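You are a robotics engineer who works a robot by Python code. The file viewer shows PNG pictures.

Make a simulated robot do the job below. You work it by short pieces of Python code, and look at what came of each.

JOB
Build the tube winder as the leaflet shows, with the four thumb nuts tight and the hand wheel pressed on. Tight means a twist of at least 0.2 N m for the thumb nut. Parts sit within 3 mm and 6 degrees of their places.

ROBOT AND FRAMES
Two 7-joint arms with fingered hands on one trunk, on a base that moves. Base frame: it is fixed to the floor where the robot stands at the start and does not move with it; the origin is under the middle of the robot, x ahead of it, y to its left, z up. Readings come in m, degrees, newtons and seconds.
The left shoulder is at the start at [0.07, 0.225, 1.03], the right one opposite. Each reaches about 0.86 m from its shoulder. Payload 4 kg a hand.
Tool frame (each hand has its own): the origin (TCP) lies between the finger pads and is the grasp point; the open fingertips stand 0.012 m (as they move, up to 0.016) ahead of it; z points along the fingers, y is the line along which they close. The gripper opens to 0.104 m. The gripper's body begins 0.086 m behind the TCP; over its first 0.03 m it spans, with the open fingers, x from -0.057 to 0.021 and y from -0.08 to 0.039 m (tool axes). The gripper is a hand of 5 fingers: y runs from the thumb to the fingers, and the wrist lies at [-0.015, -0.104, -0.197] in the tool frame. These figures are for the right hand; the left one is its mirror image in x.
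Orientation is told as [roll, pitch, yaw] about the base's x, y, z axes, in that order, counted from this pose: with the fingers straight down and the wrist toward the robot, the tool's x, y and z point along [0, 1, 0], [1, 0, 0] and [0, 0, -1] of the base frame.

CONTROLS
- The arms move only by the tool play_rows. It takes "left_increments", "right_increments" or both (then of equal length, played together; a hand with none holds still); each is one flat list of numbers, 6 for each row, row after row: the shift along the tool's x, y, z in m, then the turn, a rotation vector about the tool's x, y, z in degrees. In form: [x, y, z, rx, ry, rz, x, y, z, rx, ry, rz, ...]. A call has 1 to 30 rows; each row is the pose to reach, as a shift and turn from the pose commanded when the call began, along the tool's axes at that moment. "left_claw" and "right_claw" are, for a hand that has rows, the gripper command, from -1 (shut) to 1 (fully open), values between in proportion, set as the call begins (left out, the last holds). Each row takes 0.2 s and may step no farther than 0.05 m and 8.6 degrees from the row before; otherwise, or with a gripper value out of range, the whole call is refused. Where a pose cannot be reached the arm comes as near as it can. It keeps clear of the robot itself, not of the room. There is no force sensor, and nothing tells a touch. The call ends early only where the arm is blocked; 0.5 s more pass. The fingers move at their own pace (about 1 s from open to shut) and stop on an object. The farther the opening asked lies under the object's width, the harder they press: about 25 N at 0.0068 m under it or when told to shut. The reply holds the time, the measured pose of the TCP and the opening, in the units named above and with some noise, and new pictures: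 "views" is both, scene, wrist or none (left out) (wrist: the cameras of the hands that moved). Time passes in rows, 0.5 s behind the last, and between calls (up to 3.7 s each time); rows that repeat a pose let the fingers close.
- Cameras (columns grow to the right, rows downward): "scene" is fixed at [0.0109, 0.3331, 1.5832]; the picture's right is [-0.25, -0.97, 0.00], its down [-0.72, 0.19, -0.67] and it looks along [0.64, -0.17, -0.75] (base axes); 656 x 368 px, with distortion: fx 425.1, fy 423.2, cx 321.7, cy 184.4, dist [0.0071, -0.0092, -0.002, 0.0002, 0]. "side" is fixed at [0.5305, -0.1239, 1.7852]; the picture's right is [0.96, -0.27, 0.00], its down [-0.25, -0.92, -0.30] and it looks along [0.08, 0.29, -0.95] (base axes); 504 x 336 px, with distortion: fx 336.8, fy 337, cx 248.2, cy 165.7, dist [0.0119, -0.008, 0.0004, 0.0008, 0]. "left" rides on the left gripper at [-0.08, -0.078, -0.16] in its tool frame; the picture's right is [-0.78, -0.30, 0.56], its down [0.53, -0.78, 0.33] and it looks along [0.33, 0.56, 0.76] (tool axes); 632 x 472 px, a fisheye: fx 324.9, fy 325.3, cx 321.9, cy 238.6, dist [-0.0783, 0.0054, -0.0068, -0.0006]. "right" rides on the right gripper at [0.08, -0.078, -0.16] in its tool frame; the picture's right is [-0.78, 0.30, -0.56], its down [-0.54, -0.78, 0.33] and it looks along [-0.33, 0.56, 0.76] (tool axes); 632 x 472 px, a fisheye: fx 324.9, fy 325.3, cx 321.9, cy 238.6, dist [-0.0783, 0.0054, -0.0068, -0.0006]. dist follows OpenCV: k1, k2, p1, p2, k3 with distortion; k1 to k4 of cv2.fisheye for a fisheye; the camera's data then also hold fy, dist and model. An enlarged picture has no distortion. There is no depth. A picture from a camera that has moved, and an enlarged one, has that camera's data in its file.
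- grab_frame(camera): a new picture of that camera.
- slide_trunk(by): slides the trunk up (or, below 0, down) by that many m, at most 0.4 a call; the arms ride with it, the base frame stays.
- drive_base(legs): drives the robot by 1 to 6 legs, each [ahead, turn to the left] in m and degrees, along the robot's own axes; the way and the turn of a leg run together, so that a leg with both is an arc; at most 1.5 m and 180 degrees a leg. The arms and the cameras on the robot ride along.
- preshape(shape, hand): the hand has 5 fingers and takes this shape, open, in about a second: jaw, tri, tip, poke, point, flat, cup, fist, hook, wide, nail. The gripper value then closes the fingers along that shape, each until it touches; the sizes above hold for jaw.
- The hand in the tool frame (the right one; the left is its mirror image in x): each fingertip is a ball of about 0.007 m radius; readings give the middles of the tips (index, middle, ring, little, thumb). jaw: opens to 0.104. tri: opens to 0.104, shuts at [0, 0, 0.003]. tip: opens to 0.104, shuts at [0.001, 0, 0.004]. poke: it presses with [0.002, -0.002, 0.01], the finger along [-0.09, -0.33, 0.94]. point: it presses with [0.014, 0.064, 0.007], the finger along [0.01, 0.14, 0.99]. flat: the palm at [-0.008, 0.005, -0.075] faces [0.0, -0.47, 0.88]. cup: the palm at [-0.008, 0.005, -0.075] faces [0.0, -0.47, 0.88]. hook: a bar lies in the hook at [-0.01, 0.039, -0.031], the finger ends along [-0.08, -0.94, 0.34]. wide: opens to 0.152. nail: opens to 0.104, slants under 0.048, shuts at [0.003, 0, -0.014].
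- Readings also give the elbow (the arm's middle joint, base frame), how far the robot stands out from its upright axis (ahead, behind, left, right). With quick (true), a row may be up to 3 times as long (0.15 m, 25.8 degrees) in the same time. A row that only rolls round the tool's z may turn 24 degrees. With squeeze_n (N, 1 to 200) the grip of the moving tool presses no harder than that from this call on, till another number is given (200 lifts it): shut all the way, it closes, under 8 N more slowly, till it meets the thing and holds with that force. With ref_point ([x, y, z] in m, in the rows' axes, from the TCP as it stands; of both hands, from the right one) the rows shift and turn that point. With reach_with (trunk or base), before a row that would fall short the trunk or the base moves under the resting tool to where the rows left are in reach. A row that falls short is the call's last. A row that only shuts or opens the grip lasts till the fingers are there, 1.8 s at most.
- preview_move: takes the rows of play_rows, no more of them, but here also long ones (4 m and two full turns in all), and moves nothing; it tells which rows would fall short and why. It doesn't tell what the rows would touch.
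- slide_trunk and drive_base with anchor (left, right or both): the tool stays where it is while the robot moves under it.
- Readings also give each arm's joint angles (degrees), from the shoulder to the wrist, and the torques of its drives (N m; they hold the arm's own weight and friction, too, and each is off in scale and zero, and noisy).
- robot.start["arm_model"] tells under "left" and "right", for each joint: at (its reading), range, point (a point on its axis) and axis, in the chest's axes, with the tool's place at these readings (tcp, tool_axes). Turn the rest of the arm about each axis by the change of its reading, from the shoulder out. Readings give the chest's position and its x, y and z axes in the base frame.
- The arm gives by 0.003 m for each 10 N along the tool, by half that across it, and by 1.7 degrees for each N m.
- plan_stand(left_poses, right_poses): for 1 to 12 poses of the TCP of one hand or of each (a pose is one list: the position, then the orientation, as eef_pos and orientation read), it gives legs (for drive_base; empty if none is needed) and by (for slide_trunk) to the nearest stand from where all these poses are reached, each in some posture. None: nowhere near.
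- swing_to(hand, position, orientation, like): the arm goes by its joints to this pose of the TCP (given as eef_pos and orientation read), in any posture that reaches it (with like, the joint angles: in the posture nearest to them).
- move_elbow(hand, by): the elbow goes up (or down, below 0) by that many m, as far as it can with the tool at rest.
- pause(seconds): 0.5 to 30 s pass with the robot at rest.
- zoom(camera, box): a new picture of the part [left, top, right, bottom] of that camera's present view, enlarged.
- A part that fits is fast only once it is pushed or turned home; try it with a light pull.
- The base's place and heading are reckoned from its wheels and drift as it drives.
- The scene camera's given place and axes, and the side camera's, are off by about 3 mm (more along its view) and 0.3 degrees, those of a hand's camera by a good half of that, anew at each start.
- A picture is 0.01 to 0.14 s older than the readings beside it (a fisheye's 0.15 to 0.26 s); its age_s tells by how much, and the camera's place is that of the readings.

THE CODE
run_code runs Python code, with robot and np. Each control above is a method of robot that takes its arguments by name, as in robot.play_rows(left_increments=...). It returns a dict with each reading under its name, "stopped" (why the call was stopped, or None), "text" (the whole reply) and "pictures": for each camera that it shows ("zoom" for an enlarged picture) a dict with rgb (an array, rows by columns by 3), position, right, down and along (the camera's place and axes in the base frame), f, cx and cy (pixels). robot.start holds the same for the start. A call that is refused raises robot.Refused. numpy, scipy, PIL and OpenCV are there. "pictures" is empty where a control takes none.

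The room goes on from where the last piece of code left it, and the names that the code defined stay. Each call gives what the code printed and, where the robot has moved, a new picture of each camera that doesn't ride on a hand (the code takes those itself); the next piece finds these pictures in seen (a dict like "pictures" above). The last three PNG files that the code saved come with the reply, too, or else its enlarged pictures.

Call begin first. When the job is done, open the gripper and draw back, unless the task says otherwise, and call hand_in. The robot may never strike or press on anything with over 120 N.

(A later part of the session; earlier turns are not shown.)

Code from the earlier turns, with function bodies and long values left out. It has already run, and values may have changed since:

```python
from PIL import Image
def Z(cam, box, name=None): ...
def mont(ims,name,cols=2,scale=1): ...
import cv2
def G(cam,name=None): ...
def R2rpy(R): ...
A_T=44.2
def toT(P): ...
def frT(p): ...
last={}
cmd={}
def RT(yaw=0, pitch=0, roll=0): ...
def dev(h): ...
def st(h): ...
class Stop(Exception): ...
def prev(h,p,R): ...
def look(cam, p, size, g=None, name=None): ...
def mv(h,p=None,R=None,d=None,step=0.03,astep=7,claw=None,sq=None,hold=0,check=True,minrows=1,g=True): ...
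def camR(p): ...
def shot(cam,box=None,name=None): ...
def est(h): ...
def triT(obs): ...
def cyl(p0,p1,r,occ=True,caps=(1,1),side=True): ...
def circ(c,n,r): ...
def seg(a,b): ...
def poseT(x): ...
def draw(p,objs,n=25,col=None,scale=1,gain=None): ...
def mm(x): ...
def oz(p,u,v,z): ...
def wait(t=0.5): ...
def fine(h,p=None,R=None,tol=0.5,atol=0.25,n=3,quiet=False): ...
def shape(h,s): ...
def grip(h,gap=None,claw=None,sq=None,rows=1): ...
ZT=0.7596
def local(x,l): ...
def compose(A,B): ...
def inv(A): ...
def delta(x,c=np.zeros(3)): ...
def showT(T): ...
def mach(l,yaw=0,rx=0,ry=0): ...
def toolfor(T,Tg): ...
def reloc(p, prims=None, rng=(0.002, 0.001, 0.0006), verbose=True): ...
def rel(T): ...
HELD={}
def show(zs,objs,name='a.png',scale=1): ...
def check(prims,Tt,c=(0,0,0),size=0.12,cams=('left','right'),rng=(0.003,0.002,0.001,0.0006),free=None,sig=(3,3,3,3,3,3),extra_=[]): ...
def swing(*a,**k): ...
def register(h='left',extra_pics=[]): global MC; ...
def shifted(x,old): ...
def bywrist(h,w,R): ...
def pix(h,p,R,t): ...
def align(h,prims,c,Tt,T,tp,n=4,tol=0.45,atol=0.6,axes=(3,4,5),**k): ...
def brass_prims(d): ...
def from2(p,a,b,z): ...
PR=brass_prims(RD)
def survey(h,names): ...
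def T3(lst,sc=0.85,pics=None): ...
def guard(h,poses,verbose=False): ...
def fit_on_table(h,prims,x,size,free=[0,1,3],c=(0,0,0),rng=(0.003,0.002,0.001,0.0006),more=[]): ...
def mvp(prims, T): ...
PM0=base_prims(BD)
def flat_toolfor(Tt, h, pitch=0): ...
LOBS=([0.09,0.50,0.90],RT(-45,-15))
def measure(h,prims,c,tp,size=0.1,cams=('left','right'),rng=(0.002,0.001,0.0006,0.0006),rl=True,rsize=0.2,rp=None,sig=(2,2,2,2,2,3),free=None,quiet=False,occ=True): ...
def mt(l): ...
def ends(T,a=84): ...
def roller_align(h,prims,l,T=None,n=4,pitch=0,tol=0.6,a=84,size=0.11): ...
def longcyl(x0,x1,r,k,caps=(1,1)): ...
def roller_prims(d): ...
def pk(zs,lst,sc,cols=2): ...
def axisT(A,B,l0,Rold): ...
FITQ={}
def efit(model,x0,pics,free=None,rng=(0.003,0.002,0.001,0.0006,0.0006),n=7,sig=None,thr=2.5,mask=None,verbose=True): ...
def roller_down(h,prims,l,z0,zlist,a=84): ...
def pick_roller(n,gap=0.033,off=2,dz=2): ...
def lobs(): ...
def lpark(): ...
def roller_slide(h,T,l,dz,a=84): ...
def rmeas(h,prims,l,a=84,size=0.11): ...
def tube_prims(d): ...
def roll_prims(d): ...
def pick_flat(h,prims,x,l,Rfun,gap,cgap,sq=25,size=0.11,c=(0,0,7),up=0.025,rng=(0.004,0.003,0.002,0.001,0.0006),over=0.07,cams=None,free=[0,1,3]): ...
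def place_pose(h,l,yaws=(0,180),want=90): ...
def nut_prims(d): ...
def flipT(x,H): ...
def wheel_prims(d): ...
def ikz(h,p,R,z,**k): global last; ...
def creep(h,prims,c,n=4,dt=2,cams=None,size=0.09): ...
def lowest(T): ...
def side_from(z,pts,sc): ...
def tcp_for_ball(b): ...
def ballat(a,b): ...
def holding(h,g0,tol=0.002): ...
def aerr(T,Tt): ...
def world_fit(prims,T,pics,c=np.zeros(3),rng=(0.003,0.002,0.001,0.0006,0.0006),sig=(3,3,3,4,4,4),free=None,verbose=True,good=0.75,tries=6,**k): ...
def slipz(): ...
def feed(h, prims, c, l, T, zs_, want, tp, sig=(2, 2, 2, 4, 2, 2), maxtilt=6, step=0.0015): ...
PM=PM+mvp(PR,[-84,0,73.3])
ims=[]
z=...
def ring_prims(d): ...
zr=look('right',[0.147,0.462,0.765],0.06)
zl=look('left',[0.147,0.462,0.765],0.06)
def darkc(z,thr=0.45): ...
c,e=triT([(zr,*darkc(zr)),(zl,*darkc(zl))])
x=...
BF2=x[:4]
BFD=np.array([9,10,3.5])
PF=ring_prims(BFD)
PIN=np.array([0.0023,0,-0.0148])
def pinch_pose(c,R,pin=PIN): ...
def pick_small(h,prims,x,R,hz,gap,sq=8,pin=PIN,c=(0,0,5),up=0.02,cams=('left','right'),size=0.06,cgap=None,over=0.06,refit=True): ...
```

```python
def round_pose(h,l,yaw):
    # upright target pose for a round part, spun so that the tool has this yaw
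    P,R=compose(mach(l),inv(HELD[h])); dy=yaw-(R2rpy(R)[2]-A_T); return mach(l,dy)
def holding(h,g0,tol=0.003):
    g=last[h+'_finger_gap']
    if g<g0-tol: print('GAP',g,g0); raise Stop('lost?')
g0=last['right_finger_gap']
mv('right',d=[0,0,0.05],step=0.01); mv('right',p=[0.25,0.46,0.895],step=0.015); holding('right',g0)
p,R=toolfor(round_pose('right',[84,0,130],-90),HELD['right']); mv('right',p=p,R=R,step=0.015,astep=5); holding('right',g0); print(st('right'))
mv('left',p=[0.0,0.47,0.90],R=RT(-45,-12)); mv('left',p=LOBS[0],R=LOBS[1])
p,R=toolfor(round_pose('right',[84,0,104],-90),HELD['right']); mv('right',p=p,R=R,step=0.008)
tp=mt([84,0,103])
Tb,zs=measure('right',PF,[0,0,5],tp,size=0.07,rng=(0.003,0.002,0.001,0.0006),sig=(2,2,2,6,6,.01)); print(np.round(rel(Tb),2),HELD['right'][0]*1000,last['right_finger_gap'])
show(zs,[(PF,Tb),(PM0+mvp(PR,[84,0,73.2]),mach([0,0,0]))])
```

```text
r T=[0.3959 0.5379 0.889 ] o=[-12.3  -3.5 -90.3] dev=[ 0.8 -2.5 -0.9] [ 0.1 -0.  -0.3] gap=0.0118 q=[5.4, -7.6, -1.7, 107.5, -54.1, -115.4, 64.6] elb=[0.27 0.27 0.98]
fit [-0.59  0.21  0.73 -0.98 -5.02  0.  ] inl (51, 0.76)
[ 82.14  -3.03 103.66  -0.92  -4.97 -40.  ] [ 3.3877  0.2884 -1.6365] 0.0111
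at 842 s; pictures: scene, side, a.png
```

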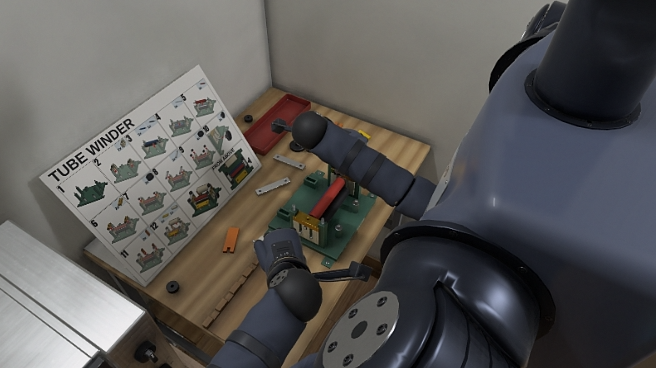

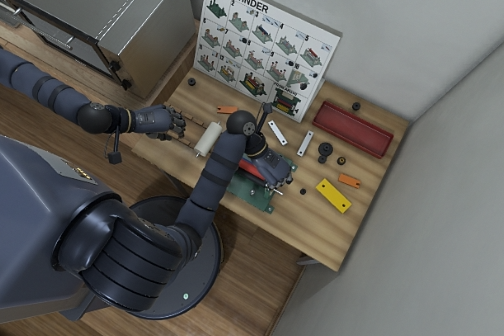

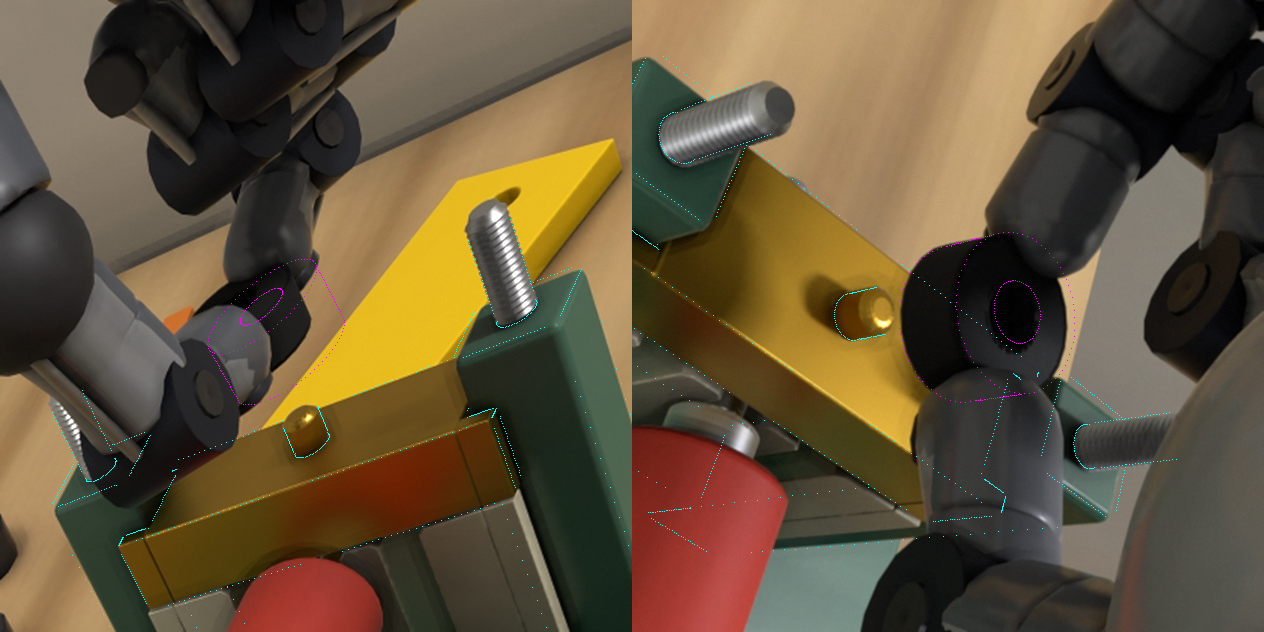

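```python
def rayfit(prims,T,zs,own,c,ds=(-9,-6,-3,0,3,6,9),sig=(1.5,1.5,1.5,5,5,.01),verbose=True):
    c=np.array(c)/1000; d=T[0]+T[1]@c-own['position']; d/=np.linalg.norm(d); best=None
    for s in ds:
        T1=world_fit(prims,(T[0]+d*s/1000,T[1]),zs,c=c,rng=(0.0015,0.001,0.0006),sig=sig,tries=1,verbose=False,n=12,thr=1.5)
        if verbose: print(s,FITQ,np.round(rel(T1),1))
        if best is None or FITQ['n']>best[0]: best=(FITQ['n'],T1,FITQ['f'])
    FITQ['n'],FITQ['f']=best[0],best[2]
    return best[1]
T0=(Tb[0],mach([0,0,0],-40)[1])
Tb=rayfit(PF,T0,zs,zs[1],[0,0,5]); print(np.round(rel(Tb),1)); HELD['right']=compose(inv(zs[1]['tool']),Tb); print(HELD['right'][0]*1000)
mont([draw(z,[(PF,Tb)],gain=2.2) for z in zs],'a.png')
```

```text
-9 {'n': 82, 'f': 0.78} [ 78.5   1.  109.   -2.9  -2.4 -39.9]
-6 {'n': 82, 'f': 0.64} [ 78.9  -0.2 107.2  -5.7  -0.2 -40. ]
-3 {'n': 76, 'f': 0.74} [ 80.7  -1.8 105.4  -4.1  -2.7 -39.9]
0 {'n': 94, 'f': 0.79} [ 82.3  -3.3 103.6  -2.3  -5.6 -39.9]
3 {'n': 91, 'f': 0.8} [ 83.2  -4.1 101.3  -0.1  -1.9 -40. ]
6 {'n': 85, 'f': 0.78} [ 84.9  -6.1  99.1   0.4  -4.5 -40. ]
9 {'n': 82, 'f': 0.8} [ 86.7  -8.1  96.9   0.1  -4.2 -40. ]
[ 82.3  -3.3 103.6  -2.3  -5.6 -39.9]
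[ 3.1152  0.4265 -1.5542]
at 842 s; pictures: a.png
```

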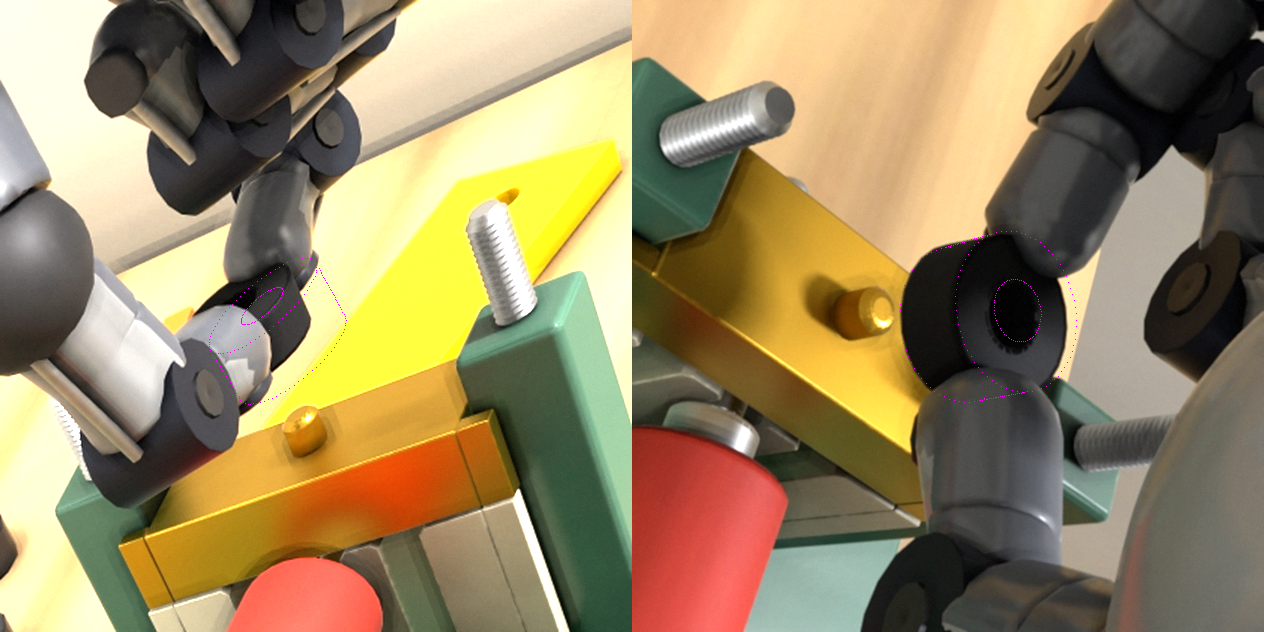

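```python
pk(zs,[(241,298),(1013,320)],1)
def enh(z,box=None,gam=0.5,out=632):
    im=z['rgb'].astype(np.float32)/255; im=(im**gam*255).clip(0,255).astype(np.uint8)
    if box: im=im[box[1]:box[3],box[0]:box[2]]; im=cv2.resize(im,(out,out),interpolation=cv2.INTER_CUBIC)
    return im
mont([enh(zs[0],(130,200,380,450),0.4),enh(zs[1],(230,190,480,440),0.4)],'a.png')
```

```text
pick [ 79.4  -0.6 116.3] [0.9, 0.9]
at 842 s; pictures: a.png
```

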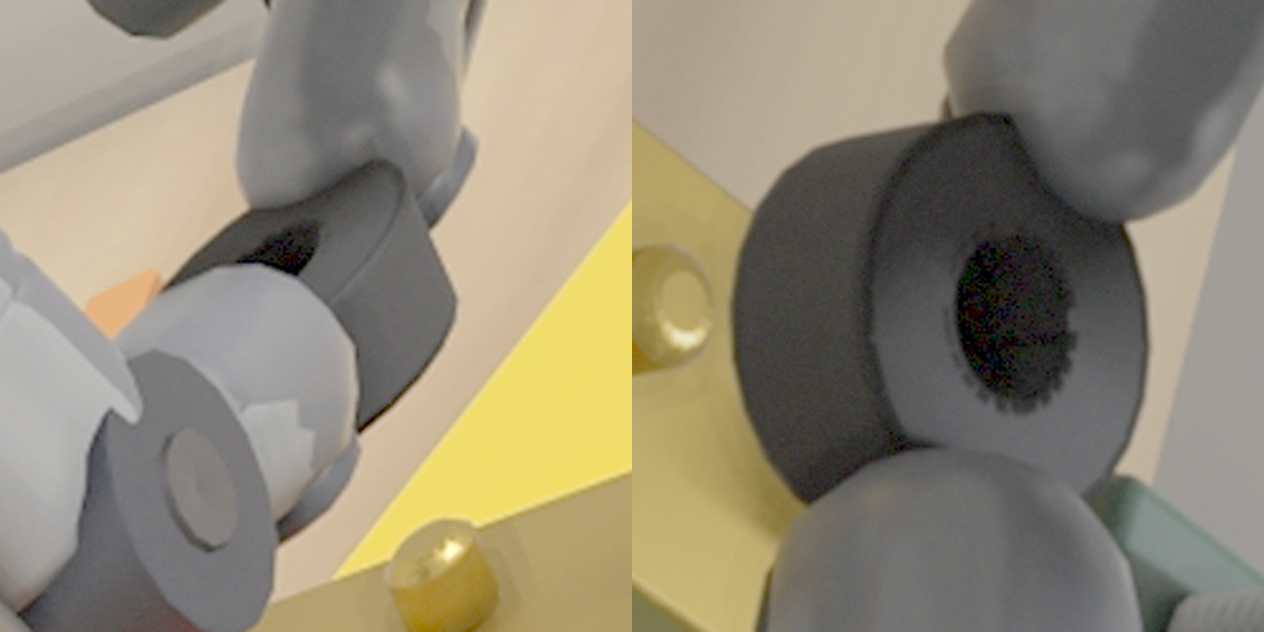

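```python
Ttop=mach([79.4,-0.6,116.3],-40)
def ringtop(d):
    r,h,rh=np.array(d)/1000; return [cyl([0,0,-h],[0,0,0],r),circ([0,0,0],[0,0,1],rh)]
x=efit(lambda x,p:(ringtop(x[6:]),compose(Ttop,delta(x[:6]))),[0,0,0,0,0,0,8.9,8.5,3.4],zs,free=[0,1,2,3,4,6,7],sig=[1,1,1,8,8,1,.3,1,1],rng=(0.0015,0.001,0.0006,0.0005),n=14,thr=1.5)
T=compose(Ttop,delta(x[:6])); print(np.round(rel(T),1))
mont([enh(dict(rgb=draw(zs[0],[(ringtop(x[6:]),T)],gain=1)),(130,200,380,450),0.4),enh(dict(rgb=draw(zs[1],[(ringtop(x[6:]),T)],gain=1)),(230,190,480,440),0.4)],'a.png',scale=0.8)
```

```text
fit [-0.78  0.61 -0.11  1.13 -2.36  0.    8.95  8.33  3.4 ] n 184 inl 0.91
[ 79.2   0.4 116.2   1.1  -2.4 -40. ]
at 842 s; pictures: a.png
```

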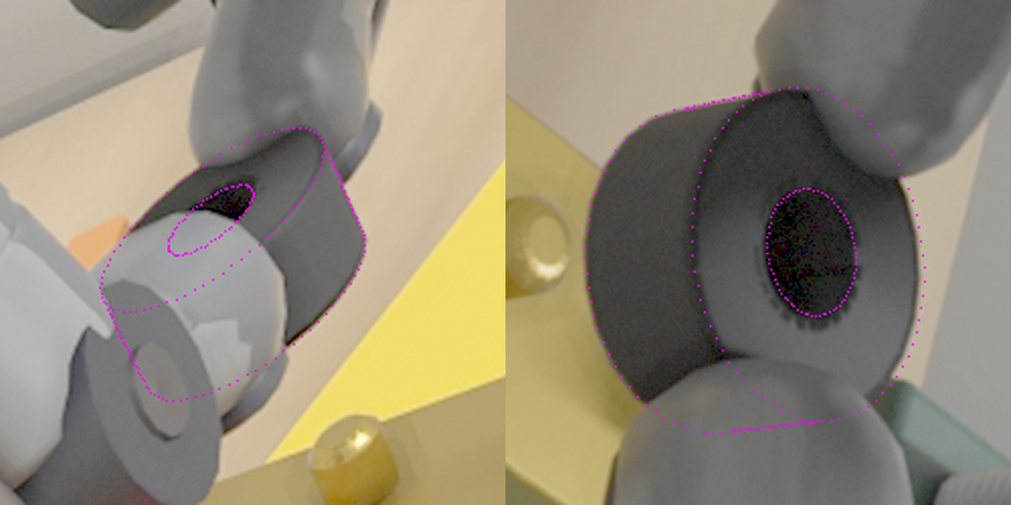

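```python
BFD=np.array([8.9,8.5,3.45]); PF=ring_prims(BFD)
Tb=compose(T,delta([0,0,-8.5,0,0,0])); HELD['right']=compose(inv(zs[1]['tool']),Tb); print(HELD['right'][0]*1000)
def rmeasure(h,prims,c,tp,size=0.07,**k):
    wait(); zs=[]; tool=None
    for cam in k.get('cams',('left','right')):
        g=shot(cam); z=look(cam,tp,size,g)
        if z is None: continue
        w=look(cam,np.array(tp)*[1,1,0]+[0,0,0.82],0.18,g)
        if w is not None:
            reloc(w,verbose=False); z['position']=w['position']; z['right'],z['down'],z['along']=camR(w).T; z['tool']=w['tool']
        if cam==h: tool=z['tool']
        zs.append(z)
    T=world_fit(prims,compose(tool,HELD[h]),zs,c=np.array(c)/1000,rng=(0.0015,0.001,0.0006,0.0005),sig=(1.2,1.2,1.2,4,4,.01),tries=k.get('tries',1),verbose=False,n=14,thr=1.5)
    HELD[h]=compose(inv(tool),T); return T,zs
def lat_align(h,prims,c,l,T,tp,n=4,tol=0.5,**k):
    for i in range(n):
        e=rel(T)[:3]-l; mv(h,d=-e/1000,step=0.004)
        T,zs=rmeasure(h,prims,c,tp,**k); e=rel(T)[:3]-l; print('err',np.round(e,2),'tilt',np.round(toT(T[1][:,2])[:2]*57.3,1),FITQ)
        if np.abs(e[:2]).max()<tol: break
    return T,zs
tp=mt([84,0,98])
Tb,zs=lat_align('right',PF,[0,0,5],np.array([84.4,0.3,97]),Tb,tp,tol=0.6)
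e=rel(Tb)[:3]-[84.4,0.3,88.5]; mv('right',d=[-e[0]*0.0005,-e[1]*0.0005,-e[2]/1000],step=0.0015)
Tb,zs=rmeasure('right',PF,[0,0,5],tp); print(np.round(rel(Tb),1),FITQ,HELD['right'][0]*1000,last['right_finger_gap'])
mont([enh(dict(rgb=draw(z,[(PF,Tb)],gain=1)),gam=0.6) for z in zs],'a.png',scale=0.8)
```

```text
[ 5.716  -2.0456 -6.4268]
err [0.61 1.57 0.13] tilt [-0.9  1.6] {'n': 165, 'f': 0.9}
err [-0.68 -0.18  0.77] tilt [-0.4  1.6] {'n': 143, 'f': 0.86}
err [ 0.54 -0.58  0.85] tilt [-0.3  0.1] {'n': 141, 'f': 0.9}
[ 85.4   0.2  89.9  -0.5  -3.5 -40. ] {'n': 87, 'f': 0.76} [ 5.9248 -1.2907 -6.5113] 0.0115
at 849 s; pictures: scene, side, a.png
```

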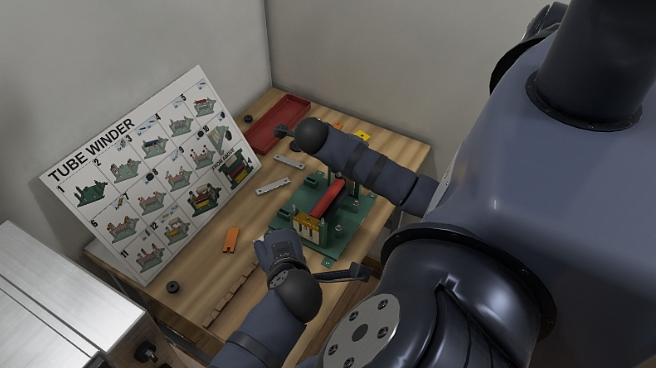

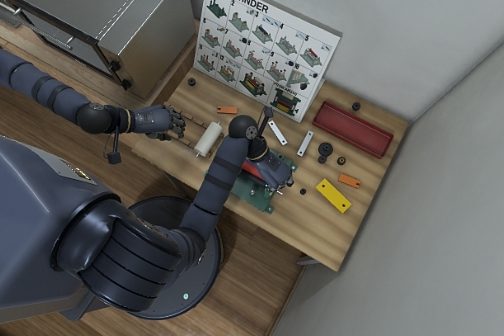

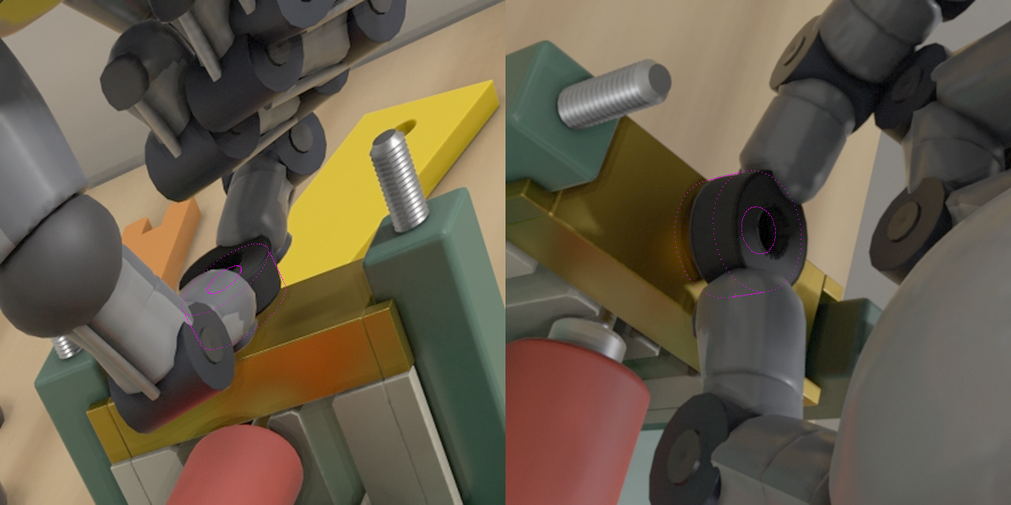

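```python
best=None
for dz in(0,1.5,3,4.5):
    T=world_fit(PF,(Tb[0]+[0,0,dz/1000],Tb[1]),zs,c=np.array([0,0,.005]),rng=(0.0015,0.001,0.0006,0.0005),sig=(1.2,1.2,1.2,5,5,.01),tries=1,verbose=False,n=14,thr=1.5); print(FITQ,np.round(rel(T),1))
    if best is None or FITQ['n']>best[0]: best=(FITQ['n'],T)
Tb=best[1]; HELD['right']=compose(inv(zs[1]['tool']),Tb); print(HELD['right'][0]*1000,st('right'))
mont([enh(dict(rgb=draw(z,[(PF,Tb),(mvp(PR,[84.5,0.5,73.2]),mach([0,0,0]))],gain=1)),(150,170,450,470),gam=0.5) for z in zs],'a.png',scale=0.8)
```

```text
{'n': 90, 'f': 0.8} [ 85.5  -0.1  90.   -3.1  -5.5 -39.9]
{'n': 169, 'f': 0.9} [ 85.3   0.4  92.5   4.4  -0.  -39.8]
{'n': 168, 'f': 0.9} [ 85.4   0.4  92.5   4.4  -0.1 -39.9]
{'n': 96, 'f': 0.8} [ 85.6  -0.2  94.3  -2.4  -3.  -40. ]
[ 5.6032 -1.2087 -9.0502] r T=[0.3974 0.5376 0.8452] o=[-12.1  -3.4 -90.2] dev=[-2.3 -1.7  2.3] [ 0.3  0.1 -0.2] gap=0.0115 q=[3.6, -1.5, -5.5, 101.7, -44.9, -113.9, 74.9] elb=[0.3  0.26 0.97]
at 849 s; pictures: a.png
```

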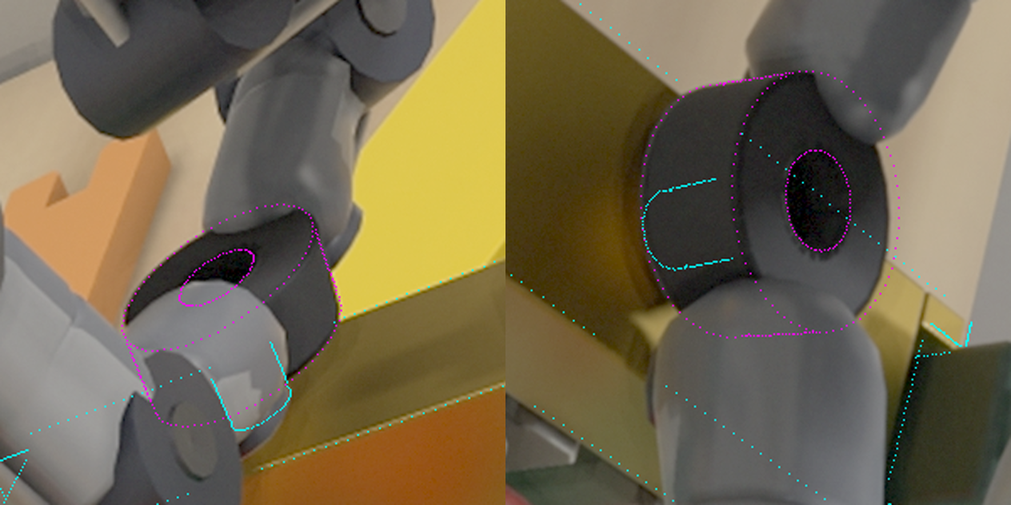

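```python
def ring_meas(tp,dzs=(0,1.5,3,-1.5)):
    T0,zs=rmeasure('right',PF,[0,0,5],tp); best=(FITQ['n'],T0)
    for dz in dzs[1:]:
        T=world_fit(PF,(T0[0]+[0,0,dz/1000],T0[1]),zs,c=np.array([0,0,.005]),rng=(0.0015,0.001,0.0006,0.0005),sig=(1.2,1.2,1.2,5,5,.01),tries=1,verbose=False,n=14,thr=1.5)
        if FITQ['n']>best[0]: best=(FITQ['n'],T)
    HELD['right']=compose(inv([z for z in zs if z['cam']=='right'][0]['tool']),best[1]); print(best[0],np.round(rel(best[1])[:3],1),np.round(toT(best[1][1][:,2])[:2]*57.3,1),np.round(HELD['right'][0]*1000,1),np.round(dev('right')[0],1)); return best[1],zs
mv('right',d=[-0.0013,0,0.0008],hold=1); Tb,zs=ring_meas(tp)
mv('right',d=[0,0,-0.003],step=0.001); Tb,zs=ring_meas(tp)
mont([enh(dict(rgb=draw(z,[(PF,Tb),(mvp(PR,[84.5,0.5,73.2]),mach([0,0,0]))],gain=1)),(150,170,450,470),gam=0.5) for z in zs],'a.png',scale=0.7)
```

```text
153 [84.9  0.6 92.2] [-2.3 -4.8] [ 6.4 -1.2 -9.2] [-2.1 -3.2  0.4]
151 [85.1  0.6 87.9] [-3.4 -3. ] [ 6.3 -1.1 -8.3] [-1.4 -2.7  0.7]
at 857 s; pictures: scene, side, a.png
```

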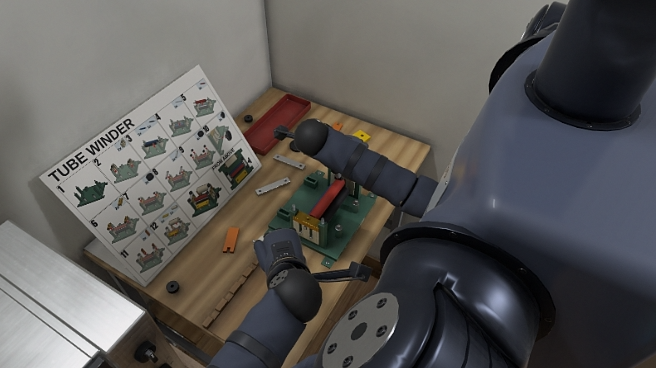

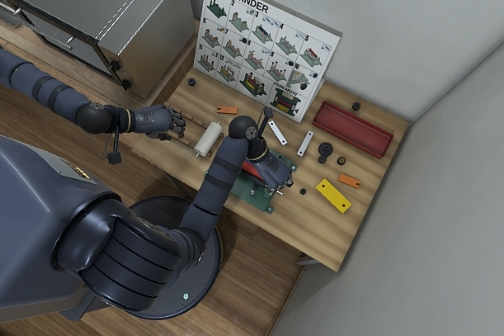

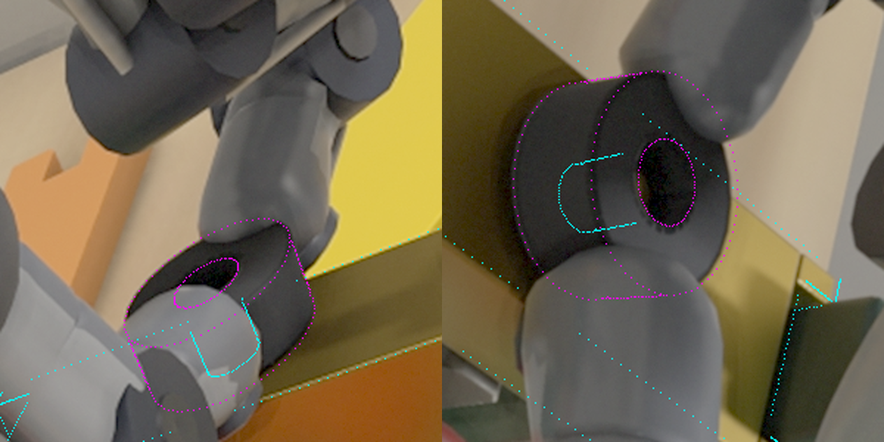

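```python
grip('right',0.030); mv('right',d=[0,0,0.06],step=0.01); wait()
T,zs=check(PF,mach([84.5,0.4,87.4]),c=(0,0,5),size=0.07,sig=(1,1,1,2,2,.01)); Image.open('a.png').resize((758,379)).save('b.png')
mv('right',p=[0.46,0.58,0.91],R=RT(-20,-3.5,-12)); mv('right',p=[0.495,0.585,0.85],R=RT(45,-3.5,-12)); wait()
zr=look('right',[0.484,0.578,0.765],0.06); c=oz(zr,*darkc(zr),ZT+0.0045); print(c)
BF1=efit(lambda x,p:(PF,poseT(mm(x))),[c[0]*1000,c[1]*1000,759.6,0],[zr],free=[0,1],rng=(0.002,0.001,0.0006),n=10)
Tb,zs=pick_small('right',PF,BF1,RT(45,-3.5,-12),7.5,0.030,cams=('right',))
```

```text
gap 0.0304 [[0.0024, 0.0235, -0.0128], [-0.0082, -0.0027, -0.048], [-0.0253, -0.0073, -0.0573], [-0.037, -0.0073, -0.0629], [0.0023, -0.0234, -0.015]]
fit [ 0.36  0.33 -0.06  0.17  0.22 -0.  ] inl (103, 0.84)
at [84.84  0.74 87.34  0.17  0.22  0.  ]
elbow [0.579 0.17  1.111] [] None
elbow [0.574 0.171 1.104] [] None
[0.4848 0.5786 0.7641]
fit [484.55 579.13 759.6    0.  ] n 97 inl 0.98
gap 0.0297 [[0.0024, 0.0235, -0.0128], [-0.0076, -0.0033, -0.0478], [-0.0241, -0.0069, -0.0557], [-0.0361, -0.0085, -0.0606], [0.0023, -0.0234, -0.015]]
elbow [0.559 0.171 1.086] [] None
fit [484.17 579.27 759.6    0.  ] n 97 inl 0.93
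fine r [0.4873 0.5836 0.7671] [-0.4 -0.1  1.1] [-0.    0.11  0.27]
down [0.  0.5 1.6]
gap 0.0112 [[0.003, 0.0119, -0.012], [-0.0087, -0.0033, -0.0563], [-0.0252, -0.0074, -0.0633], [-0.0359, -0.007, -0.069], [0.0034, -0.0153, -0.0149]]
fit [ 0.05 -0.19 -1.96  3.13  0.25 -0.01] inl (47, 0.93)
(array([483.1, 578.6, 775.9]), array([3.13, 0.28, 0.04])) [ 4.9199 -0.9629 -4.1109] 0.0127 r T=[0.4874 0.5836 0.7736] o=[-11.9  -3.5  45.2] dev=[ 0.1 -0.1  0.5] [-0.1  0.1  0.2] gap=0.0127 q=[-11.4, 42.3, -2.8, 88.0, 73.7, -42.2, -66.9] elb=[0.53 0.19 1.05]
at 882 s; pictures: scene, side, b.png, a.png
```

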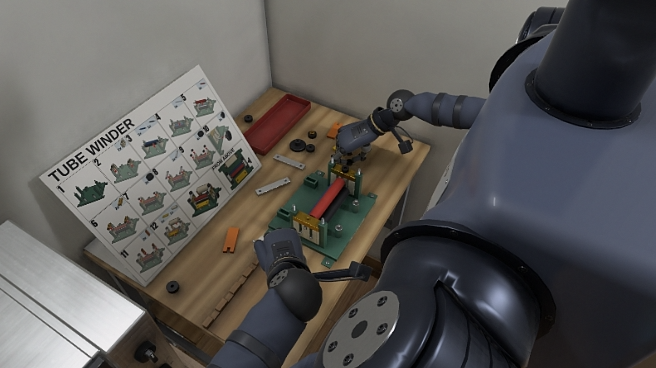

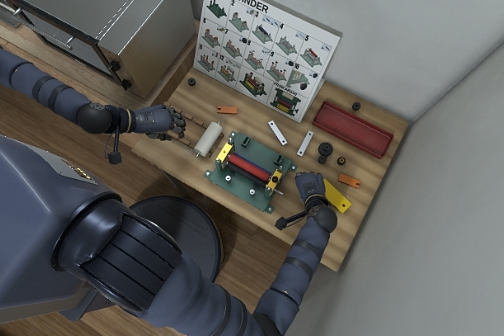

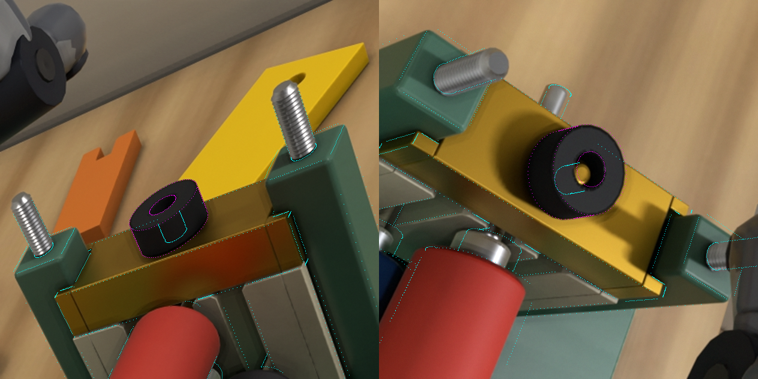

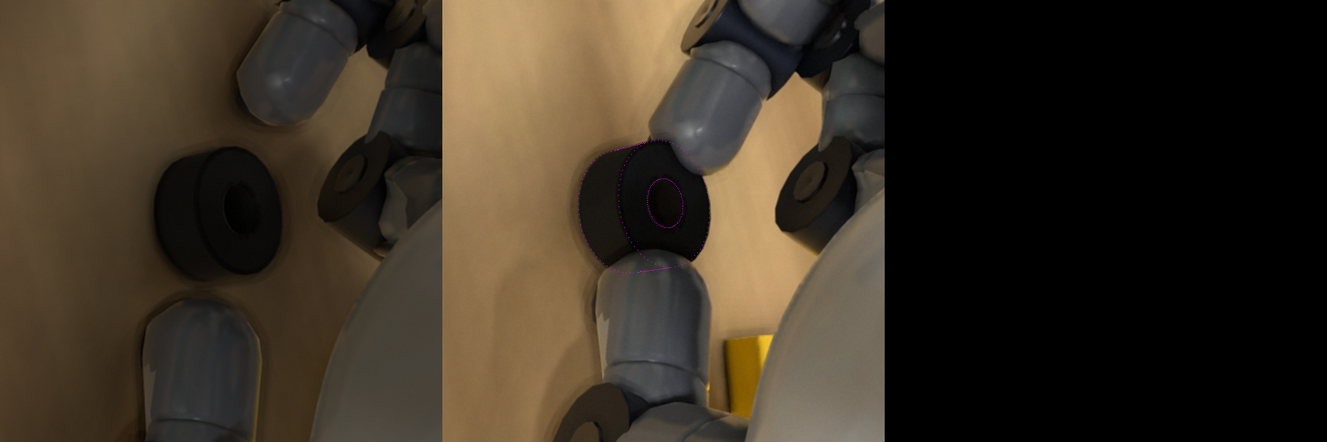

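```python
PM=PM+mvp(PF,[84.6,0.5,87.3])
g0=last['right_finger_gap']
mv('left',p=[0.05,0.46,0.90],R=RT(-40,-12))
mv('right',d=[0,0,0.125],step=0.012); holding('right',g0)
p,R=toolfor(round_pose('right',[-84.3,0,135],88),HELD['right']); mv('right',p=[p[0],p[1],0.90],R=R,step=0.02,astep=5); holding('right',g0)
p,R=toolfor(round_pose('right',[-84.3,0,104],88),HELD['right']); mv('right',p=p,R=R,step=0.008); print(st('right'))
tp=mt([-84,0,100])
T0,zs=rmeasure('right',PF,[0,0,5],tp); Tb=rayfit(PF,T0,zs,zs[1],[0,0,5],ds=(-6,-4,-2,0,2),verbose=False); HELD['right']=compose(inv(zs[1]['tool']),Tb); print(FITQ,np.round(rel(Tb),1),HELD['right'][0]*1000)
mont([enh(dict(rgb=draw(z,[(PF,Tb),(mvp(PR,[-84.4,0,73.3]),mach([0,0,0]))],gain=1)),(130,110,500,480),gam=0.5) for z in zs],'a.png',scale=0.8)
```

```text
GAP 0.0072 0.0127
Traceback (most recent call last):
  File "code120", line 6, in <module>
    p,R=toolfor(round_pose('right',[-84.3,0,135],88),HELD['right']); mv('right',p=[p[0],p[1],0.90],R=R,step=0.02,astep=5); holding('right',g0)
                                                                                                                           ~~~~~~~^^^^^^^^^^^^
  File "code112", line 7, in holding
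    if g<g0-tol: print('GAP',g,g0); raise Stop('lost?')
                                    ^^^^^^^^^^^^^^^^^^^
Stop: lost?
at 896 s; pictures: scene, side
```

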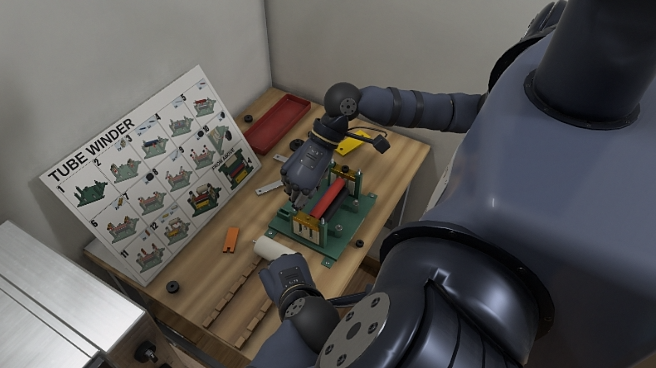

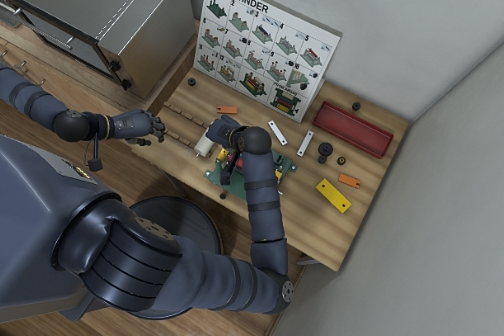

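```python
c=oz(seen['side'],222.5,196,ZT+0.005); print(c)
mv('right',p=[0.27,0.47,0.91],R=RT(40)); wait()
zr=look('right',c,0.1); zl=look('left',c,0.1); zm=look('left',mt([0,0,60]),0.25)
mont([z for z in(zr,zl,zm) if z],'a.png',cols=3,scale=0.7)
```

```text
[0.2779 0.4455 0.7646]
at 901 s; pictures: scene, side, a.png
```

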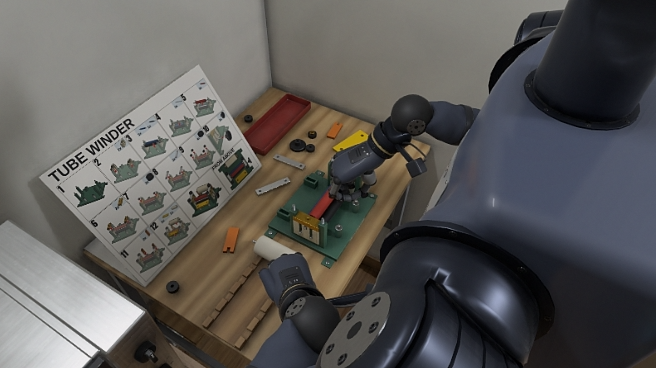

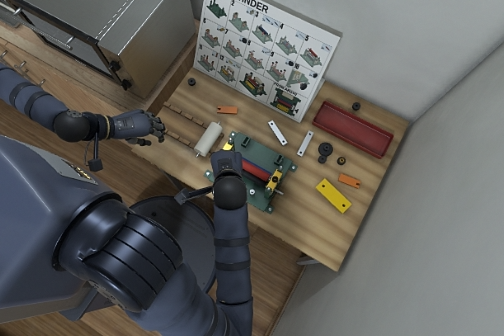

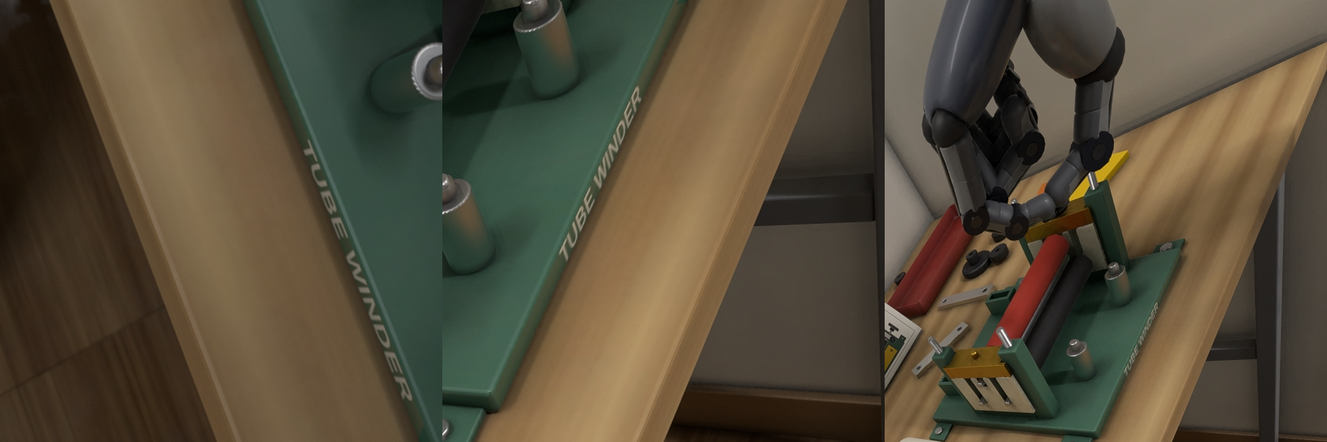

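```python
gr=shot('right'); gl=shot('left')
a=Z('side',[60,190,280,336]); b=Z('scene',[290,230,520,368])
mont([enh(gr,gam=0.6),enh(gl,gam=0.6),enh(a,gam=0.6),enh(b,gam=0.6)],'a.png')
```

```text
at 901 s; pictures: a.png
```

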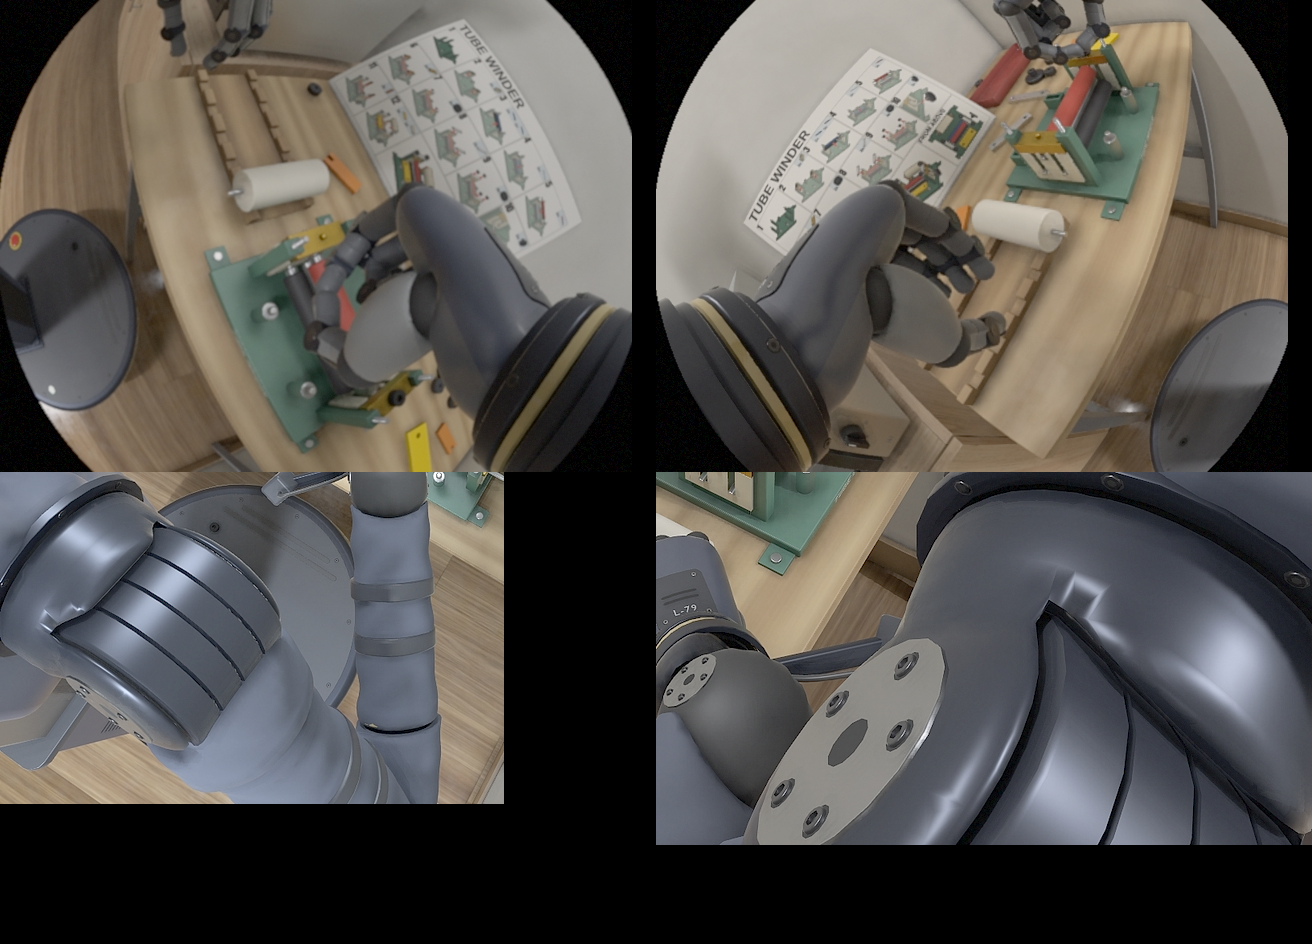

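```python
a=Z('side',[130,200,180,235]); b=Z('left',[497,411,557,471]); c=Z('right',[45,215,105,275])
mont([enh(a,gam=0.6),enh(b,gam=0.6),enh(c,gam=0.6)],'a.png',cols=3,scale=0.7)
print(triT([(G('side'),60+214*220/504,190+55*220/504),(gl,1183-656,441)]))
```

```text
(array([-0.0338,  0.2896,  0.2752]), [1.6, 1.6])
at 901 s; pictures: a.png
```

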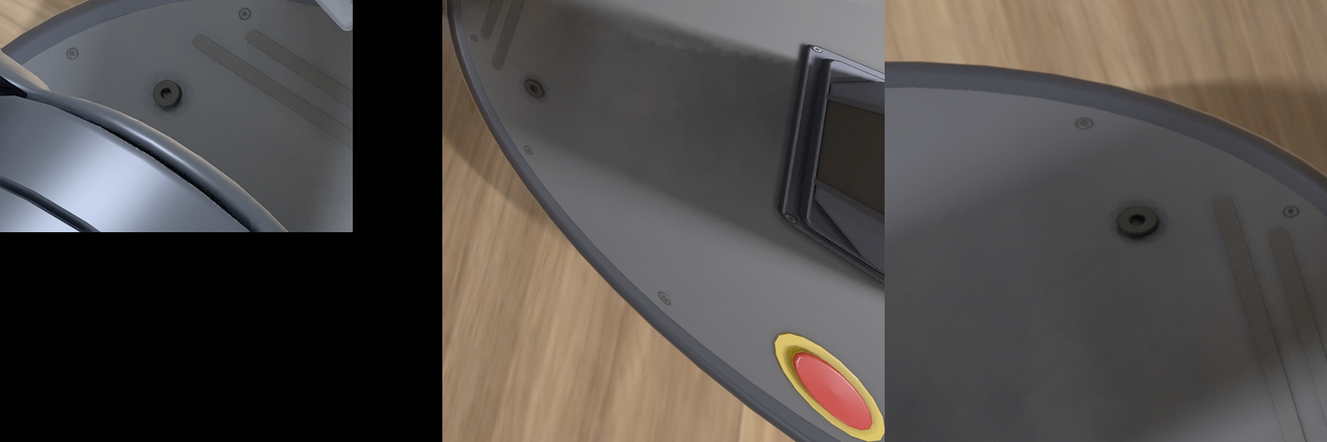

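```python
RB=np.array([-0.034,0.29,0.271])
for dz in(0.012,0.03,0.06,0.10):
    for yaw in(-90,-135):
        r=robot.plan_stand(left_poses=[list(map(float,frT(RB+[0,0,dz])))+list(map(float,R2rpy(RT(yaw))))]); print(dz,yaw,r['text'][:150].replace('\n',' '))
print(prev('left',RB+[0,0,0.012],RT(-90))[:500]); print(prev('left',RB+[0,0,0.05],RT(-90))[:500])
```

```text
0.012 -90 legs: [] by: -0.4
0.012 -135 legs: [] by: -0.4
0.03 -90 legs: [] by: -0.3
0.03 -135 legs: [] by: -0.4
0.06 -90 legs: [] by: -0.3
0.06 -135 legs: [] by: -0.3
0.1 -90 legs: [] by: -0.3
0.1 -135 legs: [] by: -0.3
left hand would fall short: row 1 (row 1: the arm is stretched; short by 0.202 m and 16.0 degrees; the last pose is in reach with the trunk moved by -0.25 m; with reach_with the robot looks for a place from which the rows are in reach)
left fingertips at the last pose, as now bent (base frame): [[0.19, 0.209, 0.279], [0.202, 0.221, 0.279], [0.214, 0.232, 0.283], [0.226, 0.242, 0.295], [0.169, 0.238, 0.28]]
left hand would fall short: row 1 (row 1: the arm is stretched; short by 0.16 m and 14.0 degrees; the last pose is in reach with the trunk moved by -0.2 m; with reach_with the robot looks for a place from which the rows are in reach)
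left fingertips at the last pose, as now bent (base frame): [[0.19, 0.209, 0.317], [0.202, 0.221, 0.317], [0.214, 0.232, 0.321], [0.226, 0.242, 0.333], [0.17, 0.238, 0.318]]
at 901 s; pictures: scene, side
```

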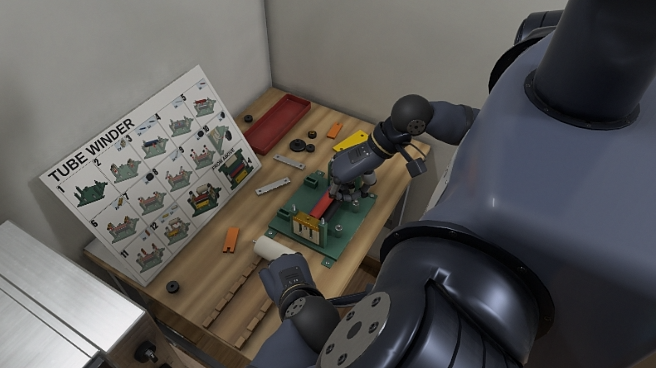

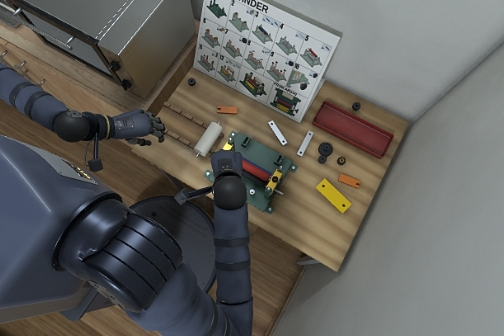

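```python
import inspect, time
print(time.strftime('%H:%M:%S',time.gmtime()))
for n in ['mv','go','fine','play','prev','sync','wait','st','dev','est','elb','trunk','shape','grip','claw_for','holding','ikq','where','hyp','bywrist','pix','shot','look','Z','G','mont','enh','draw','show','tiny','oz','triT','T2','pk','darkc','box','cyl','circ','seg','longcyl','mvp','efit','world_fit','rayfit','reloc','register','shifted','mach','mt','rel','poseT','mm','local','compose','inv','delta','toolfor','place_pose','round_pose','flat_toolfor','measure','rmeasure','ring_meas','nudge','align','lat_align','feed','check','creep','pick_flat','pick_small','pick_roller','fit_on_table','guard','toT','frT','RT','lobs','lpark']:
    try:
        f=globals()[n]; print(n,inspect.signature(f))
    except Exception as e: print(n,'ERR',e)
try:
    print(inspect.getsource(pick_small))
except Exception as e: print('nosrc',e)
print(st())
```

```text
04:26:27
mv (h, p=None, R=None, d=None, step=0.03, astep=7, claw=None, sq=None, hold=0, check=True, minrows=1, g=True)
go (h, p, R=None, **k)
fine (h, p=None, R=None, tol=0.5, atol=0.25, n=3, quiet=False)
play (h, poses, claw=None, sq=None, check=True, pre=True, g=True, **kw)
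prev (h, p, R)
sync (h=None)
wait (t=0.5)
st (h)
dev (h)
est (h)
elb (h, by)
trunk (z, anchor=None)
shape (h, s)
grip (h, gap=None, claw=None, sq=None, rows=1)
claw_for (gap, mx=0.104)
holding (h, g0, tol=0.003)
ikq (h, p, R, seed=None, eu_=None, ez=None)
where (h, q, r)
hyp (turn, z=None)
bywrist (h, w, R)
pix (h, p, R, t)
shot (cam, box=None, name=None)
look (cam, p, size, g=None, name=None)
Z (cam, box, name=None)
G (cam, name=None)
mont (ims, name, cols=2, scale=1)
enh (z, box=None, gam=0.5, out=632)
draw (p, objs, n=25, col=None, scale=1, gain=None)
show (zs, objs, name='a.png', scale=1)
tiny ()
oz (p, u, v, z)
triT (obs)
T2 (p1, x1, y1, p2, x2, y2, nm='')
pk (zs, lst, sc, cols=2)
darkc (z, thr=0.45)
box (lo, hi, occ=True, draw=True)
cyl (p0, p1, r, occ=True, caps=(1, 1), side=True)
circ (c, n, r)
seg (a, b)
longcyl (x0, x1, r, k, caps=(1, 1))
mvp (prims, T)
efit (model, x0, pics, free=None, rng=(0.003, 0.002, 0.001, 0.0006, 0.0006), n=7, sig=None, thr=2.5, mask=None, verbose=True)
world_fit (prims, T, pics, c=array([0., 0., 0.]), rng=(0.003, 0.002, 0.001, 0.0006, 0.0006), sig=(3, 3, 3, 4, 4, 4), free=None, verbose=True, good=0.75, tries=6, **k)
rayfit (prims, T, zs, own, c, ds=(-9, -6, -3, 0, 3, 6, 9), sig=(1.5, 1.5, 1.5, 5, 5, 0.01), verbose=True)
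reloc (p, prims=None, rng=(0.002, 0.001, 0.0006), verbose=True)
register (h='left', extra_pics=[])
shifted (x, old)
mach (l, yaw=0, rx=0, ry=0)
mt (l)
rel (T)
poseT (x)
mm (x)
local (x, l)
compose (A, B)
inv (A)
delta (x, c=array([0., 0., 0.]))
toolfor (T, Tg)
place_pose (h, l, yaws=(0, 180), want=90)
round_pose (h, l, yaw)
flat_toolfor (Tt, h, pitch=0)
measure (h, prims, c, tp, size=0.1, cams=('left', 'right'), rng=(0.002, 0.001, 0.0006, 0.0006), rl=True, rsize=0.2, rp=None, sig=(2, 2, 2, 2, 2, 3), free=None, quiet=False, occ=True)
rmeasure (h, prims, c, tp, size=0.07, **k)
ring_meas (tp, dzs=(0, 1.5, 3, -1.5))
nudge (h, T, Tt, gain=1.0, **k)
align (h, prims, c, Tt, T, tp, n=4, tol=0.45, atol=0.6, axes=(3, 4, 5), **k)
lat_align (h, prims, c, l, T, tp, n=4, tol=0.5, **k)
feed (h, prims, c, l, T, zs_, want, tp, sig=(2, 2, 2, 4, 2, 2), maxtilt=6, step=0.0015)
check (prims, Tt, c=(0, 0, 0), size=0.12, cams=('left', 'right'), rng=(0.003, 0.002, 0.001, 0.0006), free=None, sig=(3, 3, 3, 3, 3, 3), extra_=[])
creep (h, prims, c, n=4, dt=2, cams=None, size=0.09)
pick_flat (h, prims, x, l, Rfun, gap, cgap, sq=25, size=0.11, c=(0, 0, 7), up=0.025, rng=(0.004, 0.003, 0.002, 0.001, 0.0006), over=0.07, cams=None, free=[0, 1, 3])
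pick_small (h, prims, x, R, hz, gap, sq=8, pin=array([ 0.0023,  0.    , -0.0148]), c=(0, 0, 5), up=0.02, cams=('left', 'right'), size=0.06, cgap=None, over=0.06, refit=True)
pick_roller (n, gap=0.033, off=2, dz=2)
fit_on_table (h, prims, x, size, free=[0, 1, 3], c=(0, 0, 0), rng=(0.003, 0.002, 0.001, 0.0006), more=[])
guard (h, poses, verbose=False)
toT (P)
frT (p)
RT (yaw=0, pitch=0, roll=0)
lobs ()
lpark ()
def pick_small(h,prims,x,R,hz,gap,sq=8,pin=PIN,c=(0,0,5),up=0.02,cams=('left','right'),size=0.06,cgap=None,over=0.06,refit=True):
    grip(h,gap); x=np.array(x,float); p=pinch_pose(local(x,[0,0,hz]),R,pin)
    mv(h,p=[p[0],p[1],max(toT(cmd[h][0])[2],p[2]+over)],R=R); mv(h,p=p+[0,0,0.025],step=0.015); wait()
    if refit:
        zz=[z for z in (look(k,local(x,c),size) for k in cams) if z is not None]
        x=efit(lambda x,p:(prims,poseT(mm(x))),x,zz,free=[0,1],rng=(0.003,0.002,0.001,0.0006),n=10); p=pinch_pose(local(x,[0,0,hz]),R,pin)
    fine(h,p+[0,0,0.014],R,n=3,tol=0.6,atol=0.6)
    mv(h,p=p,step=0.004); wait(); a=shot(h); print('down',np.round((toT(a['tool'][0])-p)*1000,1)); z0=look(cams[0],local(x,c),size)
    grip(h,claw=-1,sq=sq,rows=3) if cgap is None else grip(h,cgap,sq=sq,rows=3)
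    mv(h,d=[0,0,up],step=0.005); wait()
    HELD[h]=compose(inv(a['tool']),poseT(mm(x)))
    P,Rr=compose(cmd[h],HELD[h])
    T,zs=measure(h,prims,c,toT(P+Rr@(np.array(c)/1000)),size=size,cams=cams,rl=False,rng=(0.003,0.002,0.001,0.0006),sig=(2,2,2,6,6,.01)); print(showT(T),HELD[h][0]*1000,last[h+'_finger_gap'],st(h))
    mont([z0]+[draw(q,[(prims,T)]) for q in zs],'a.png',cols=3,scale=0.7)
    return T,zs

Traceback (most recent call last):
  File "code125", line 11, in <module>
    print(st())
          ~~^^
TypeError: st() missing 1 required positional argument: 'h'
at 901 s; pictures: none, as the robot has not moved
```

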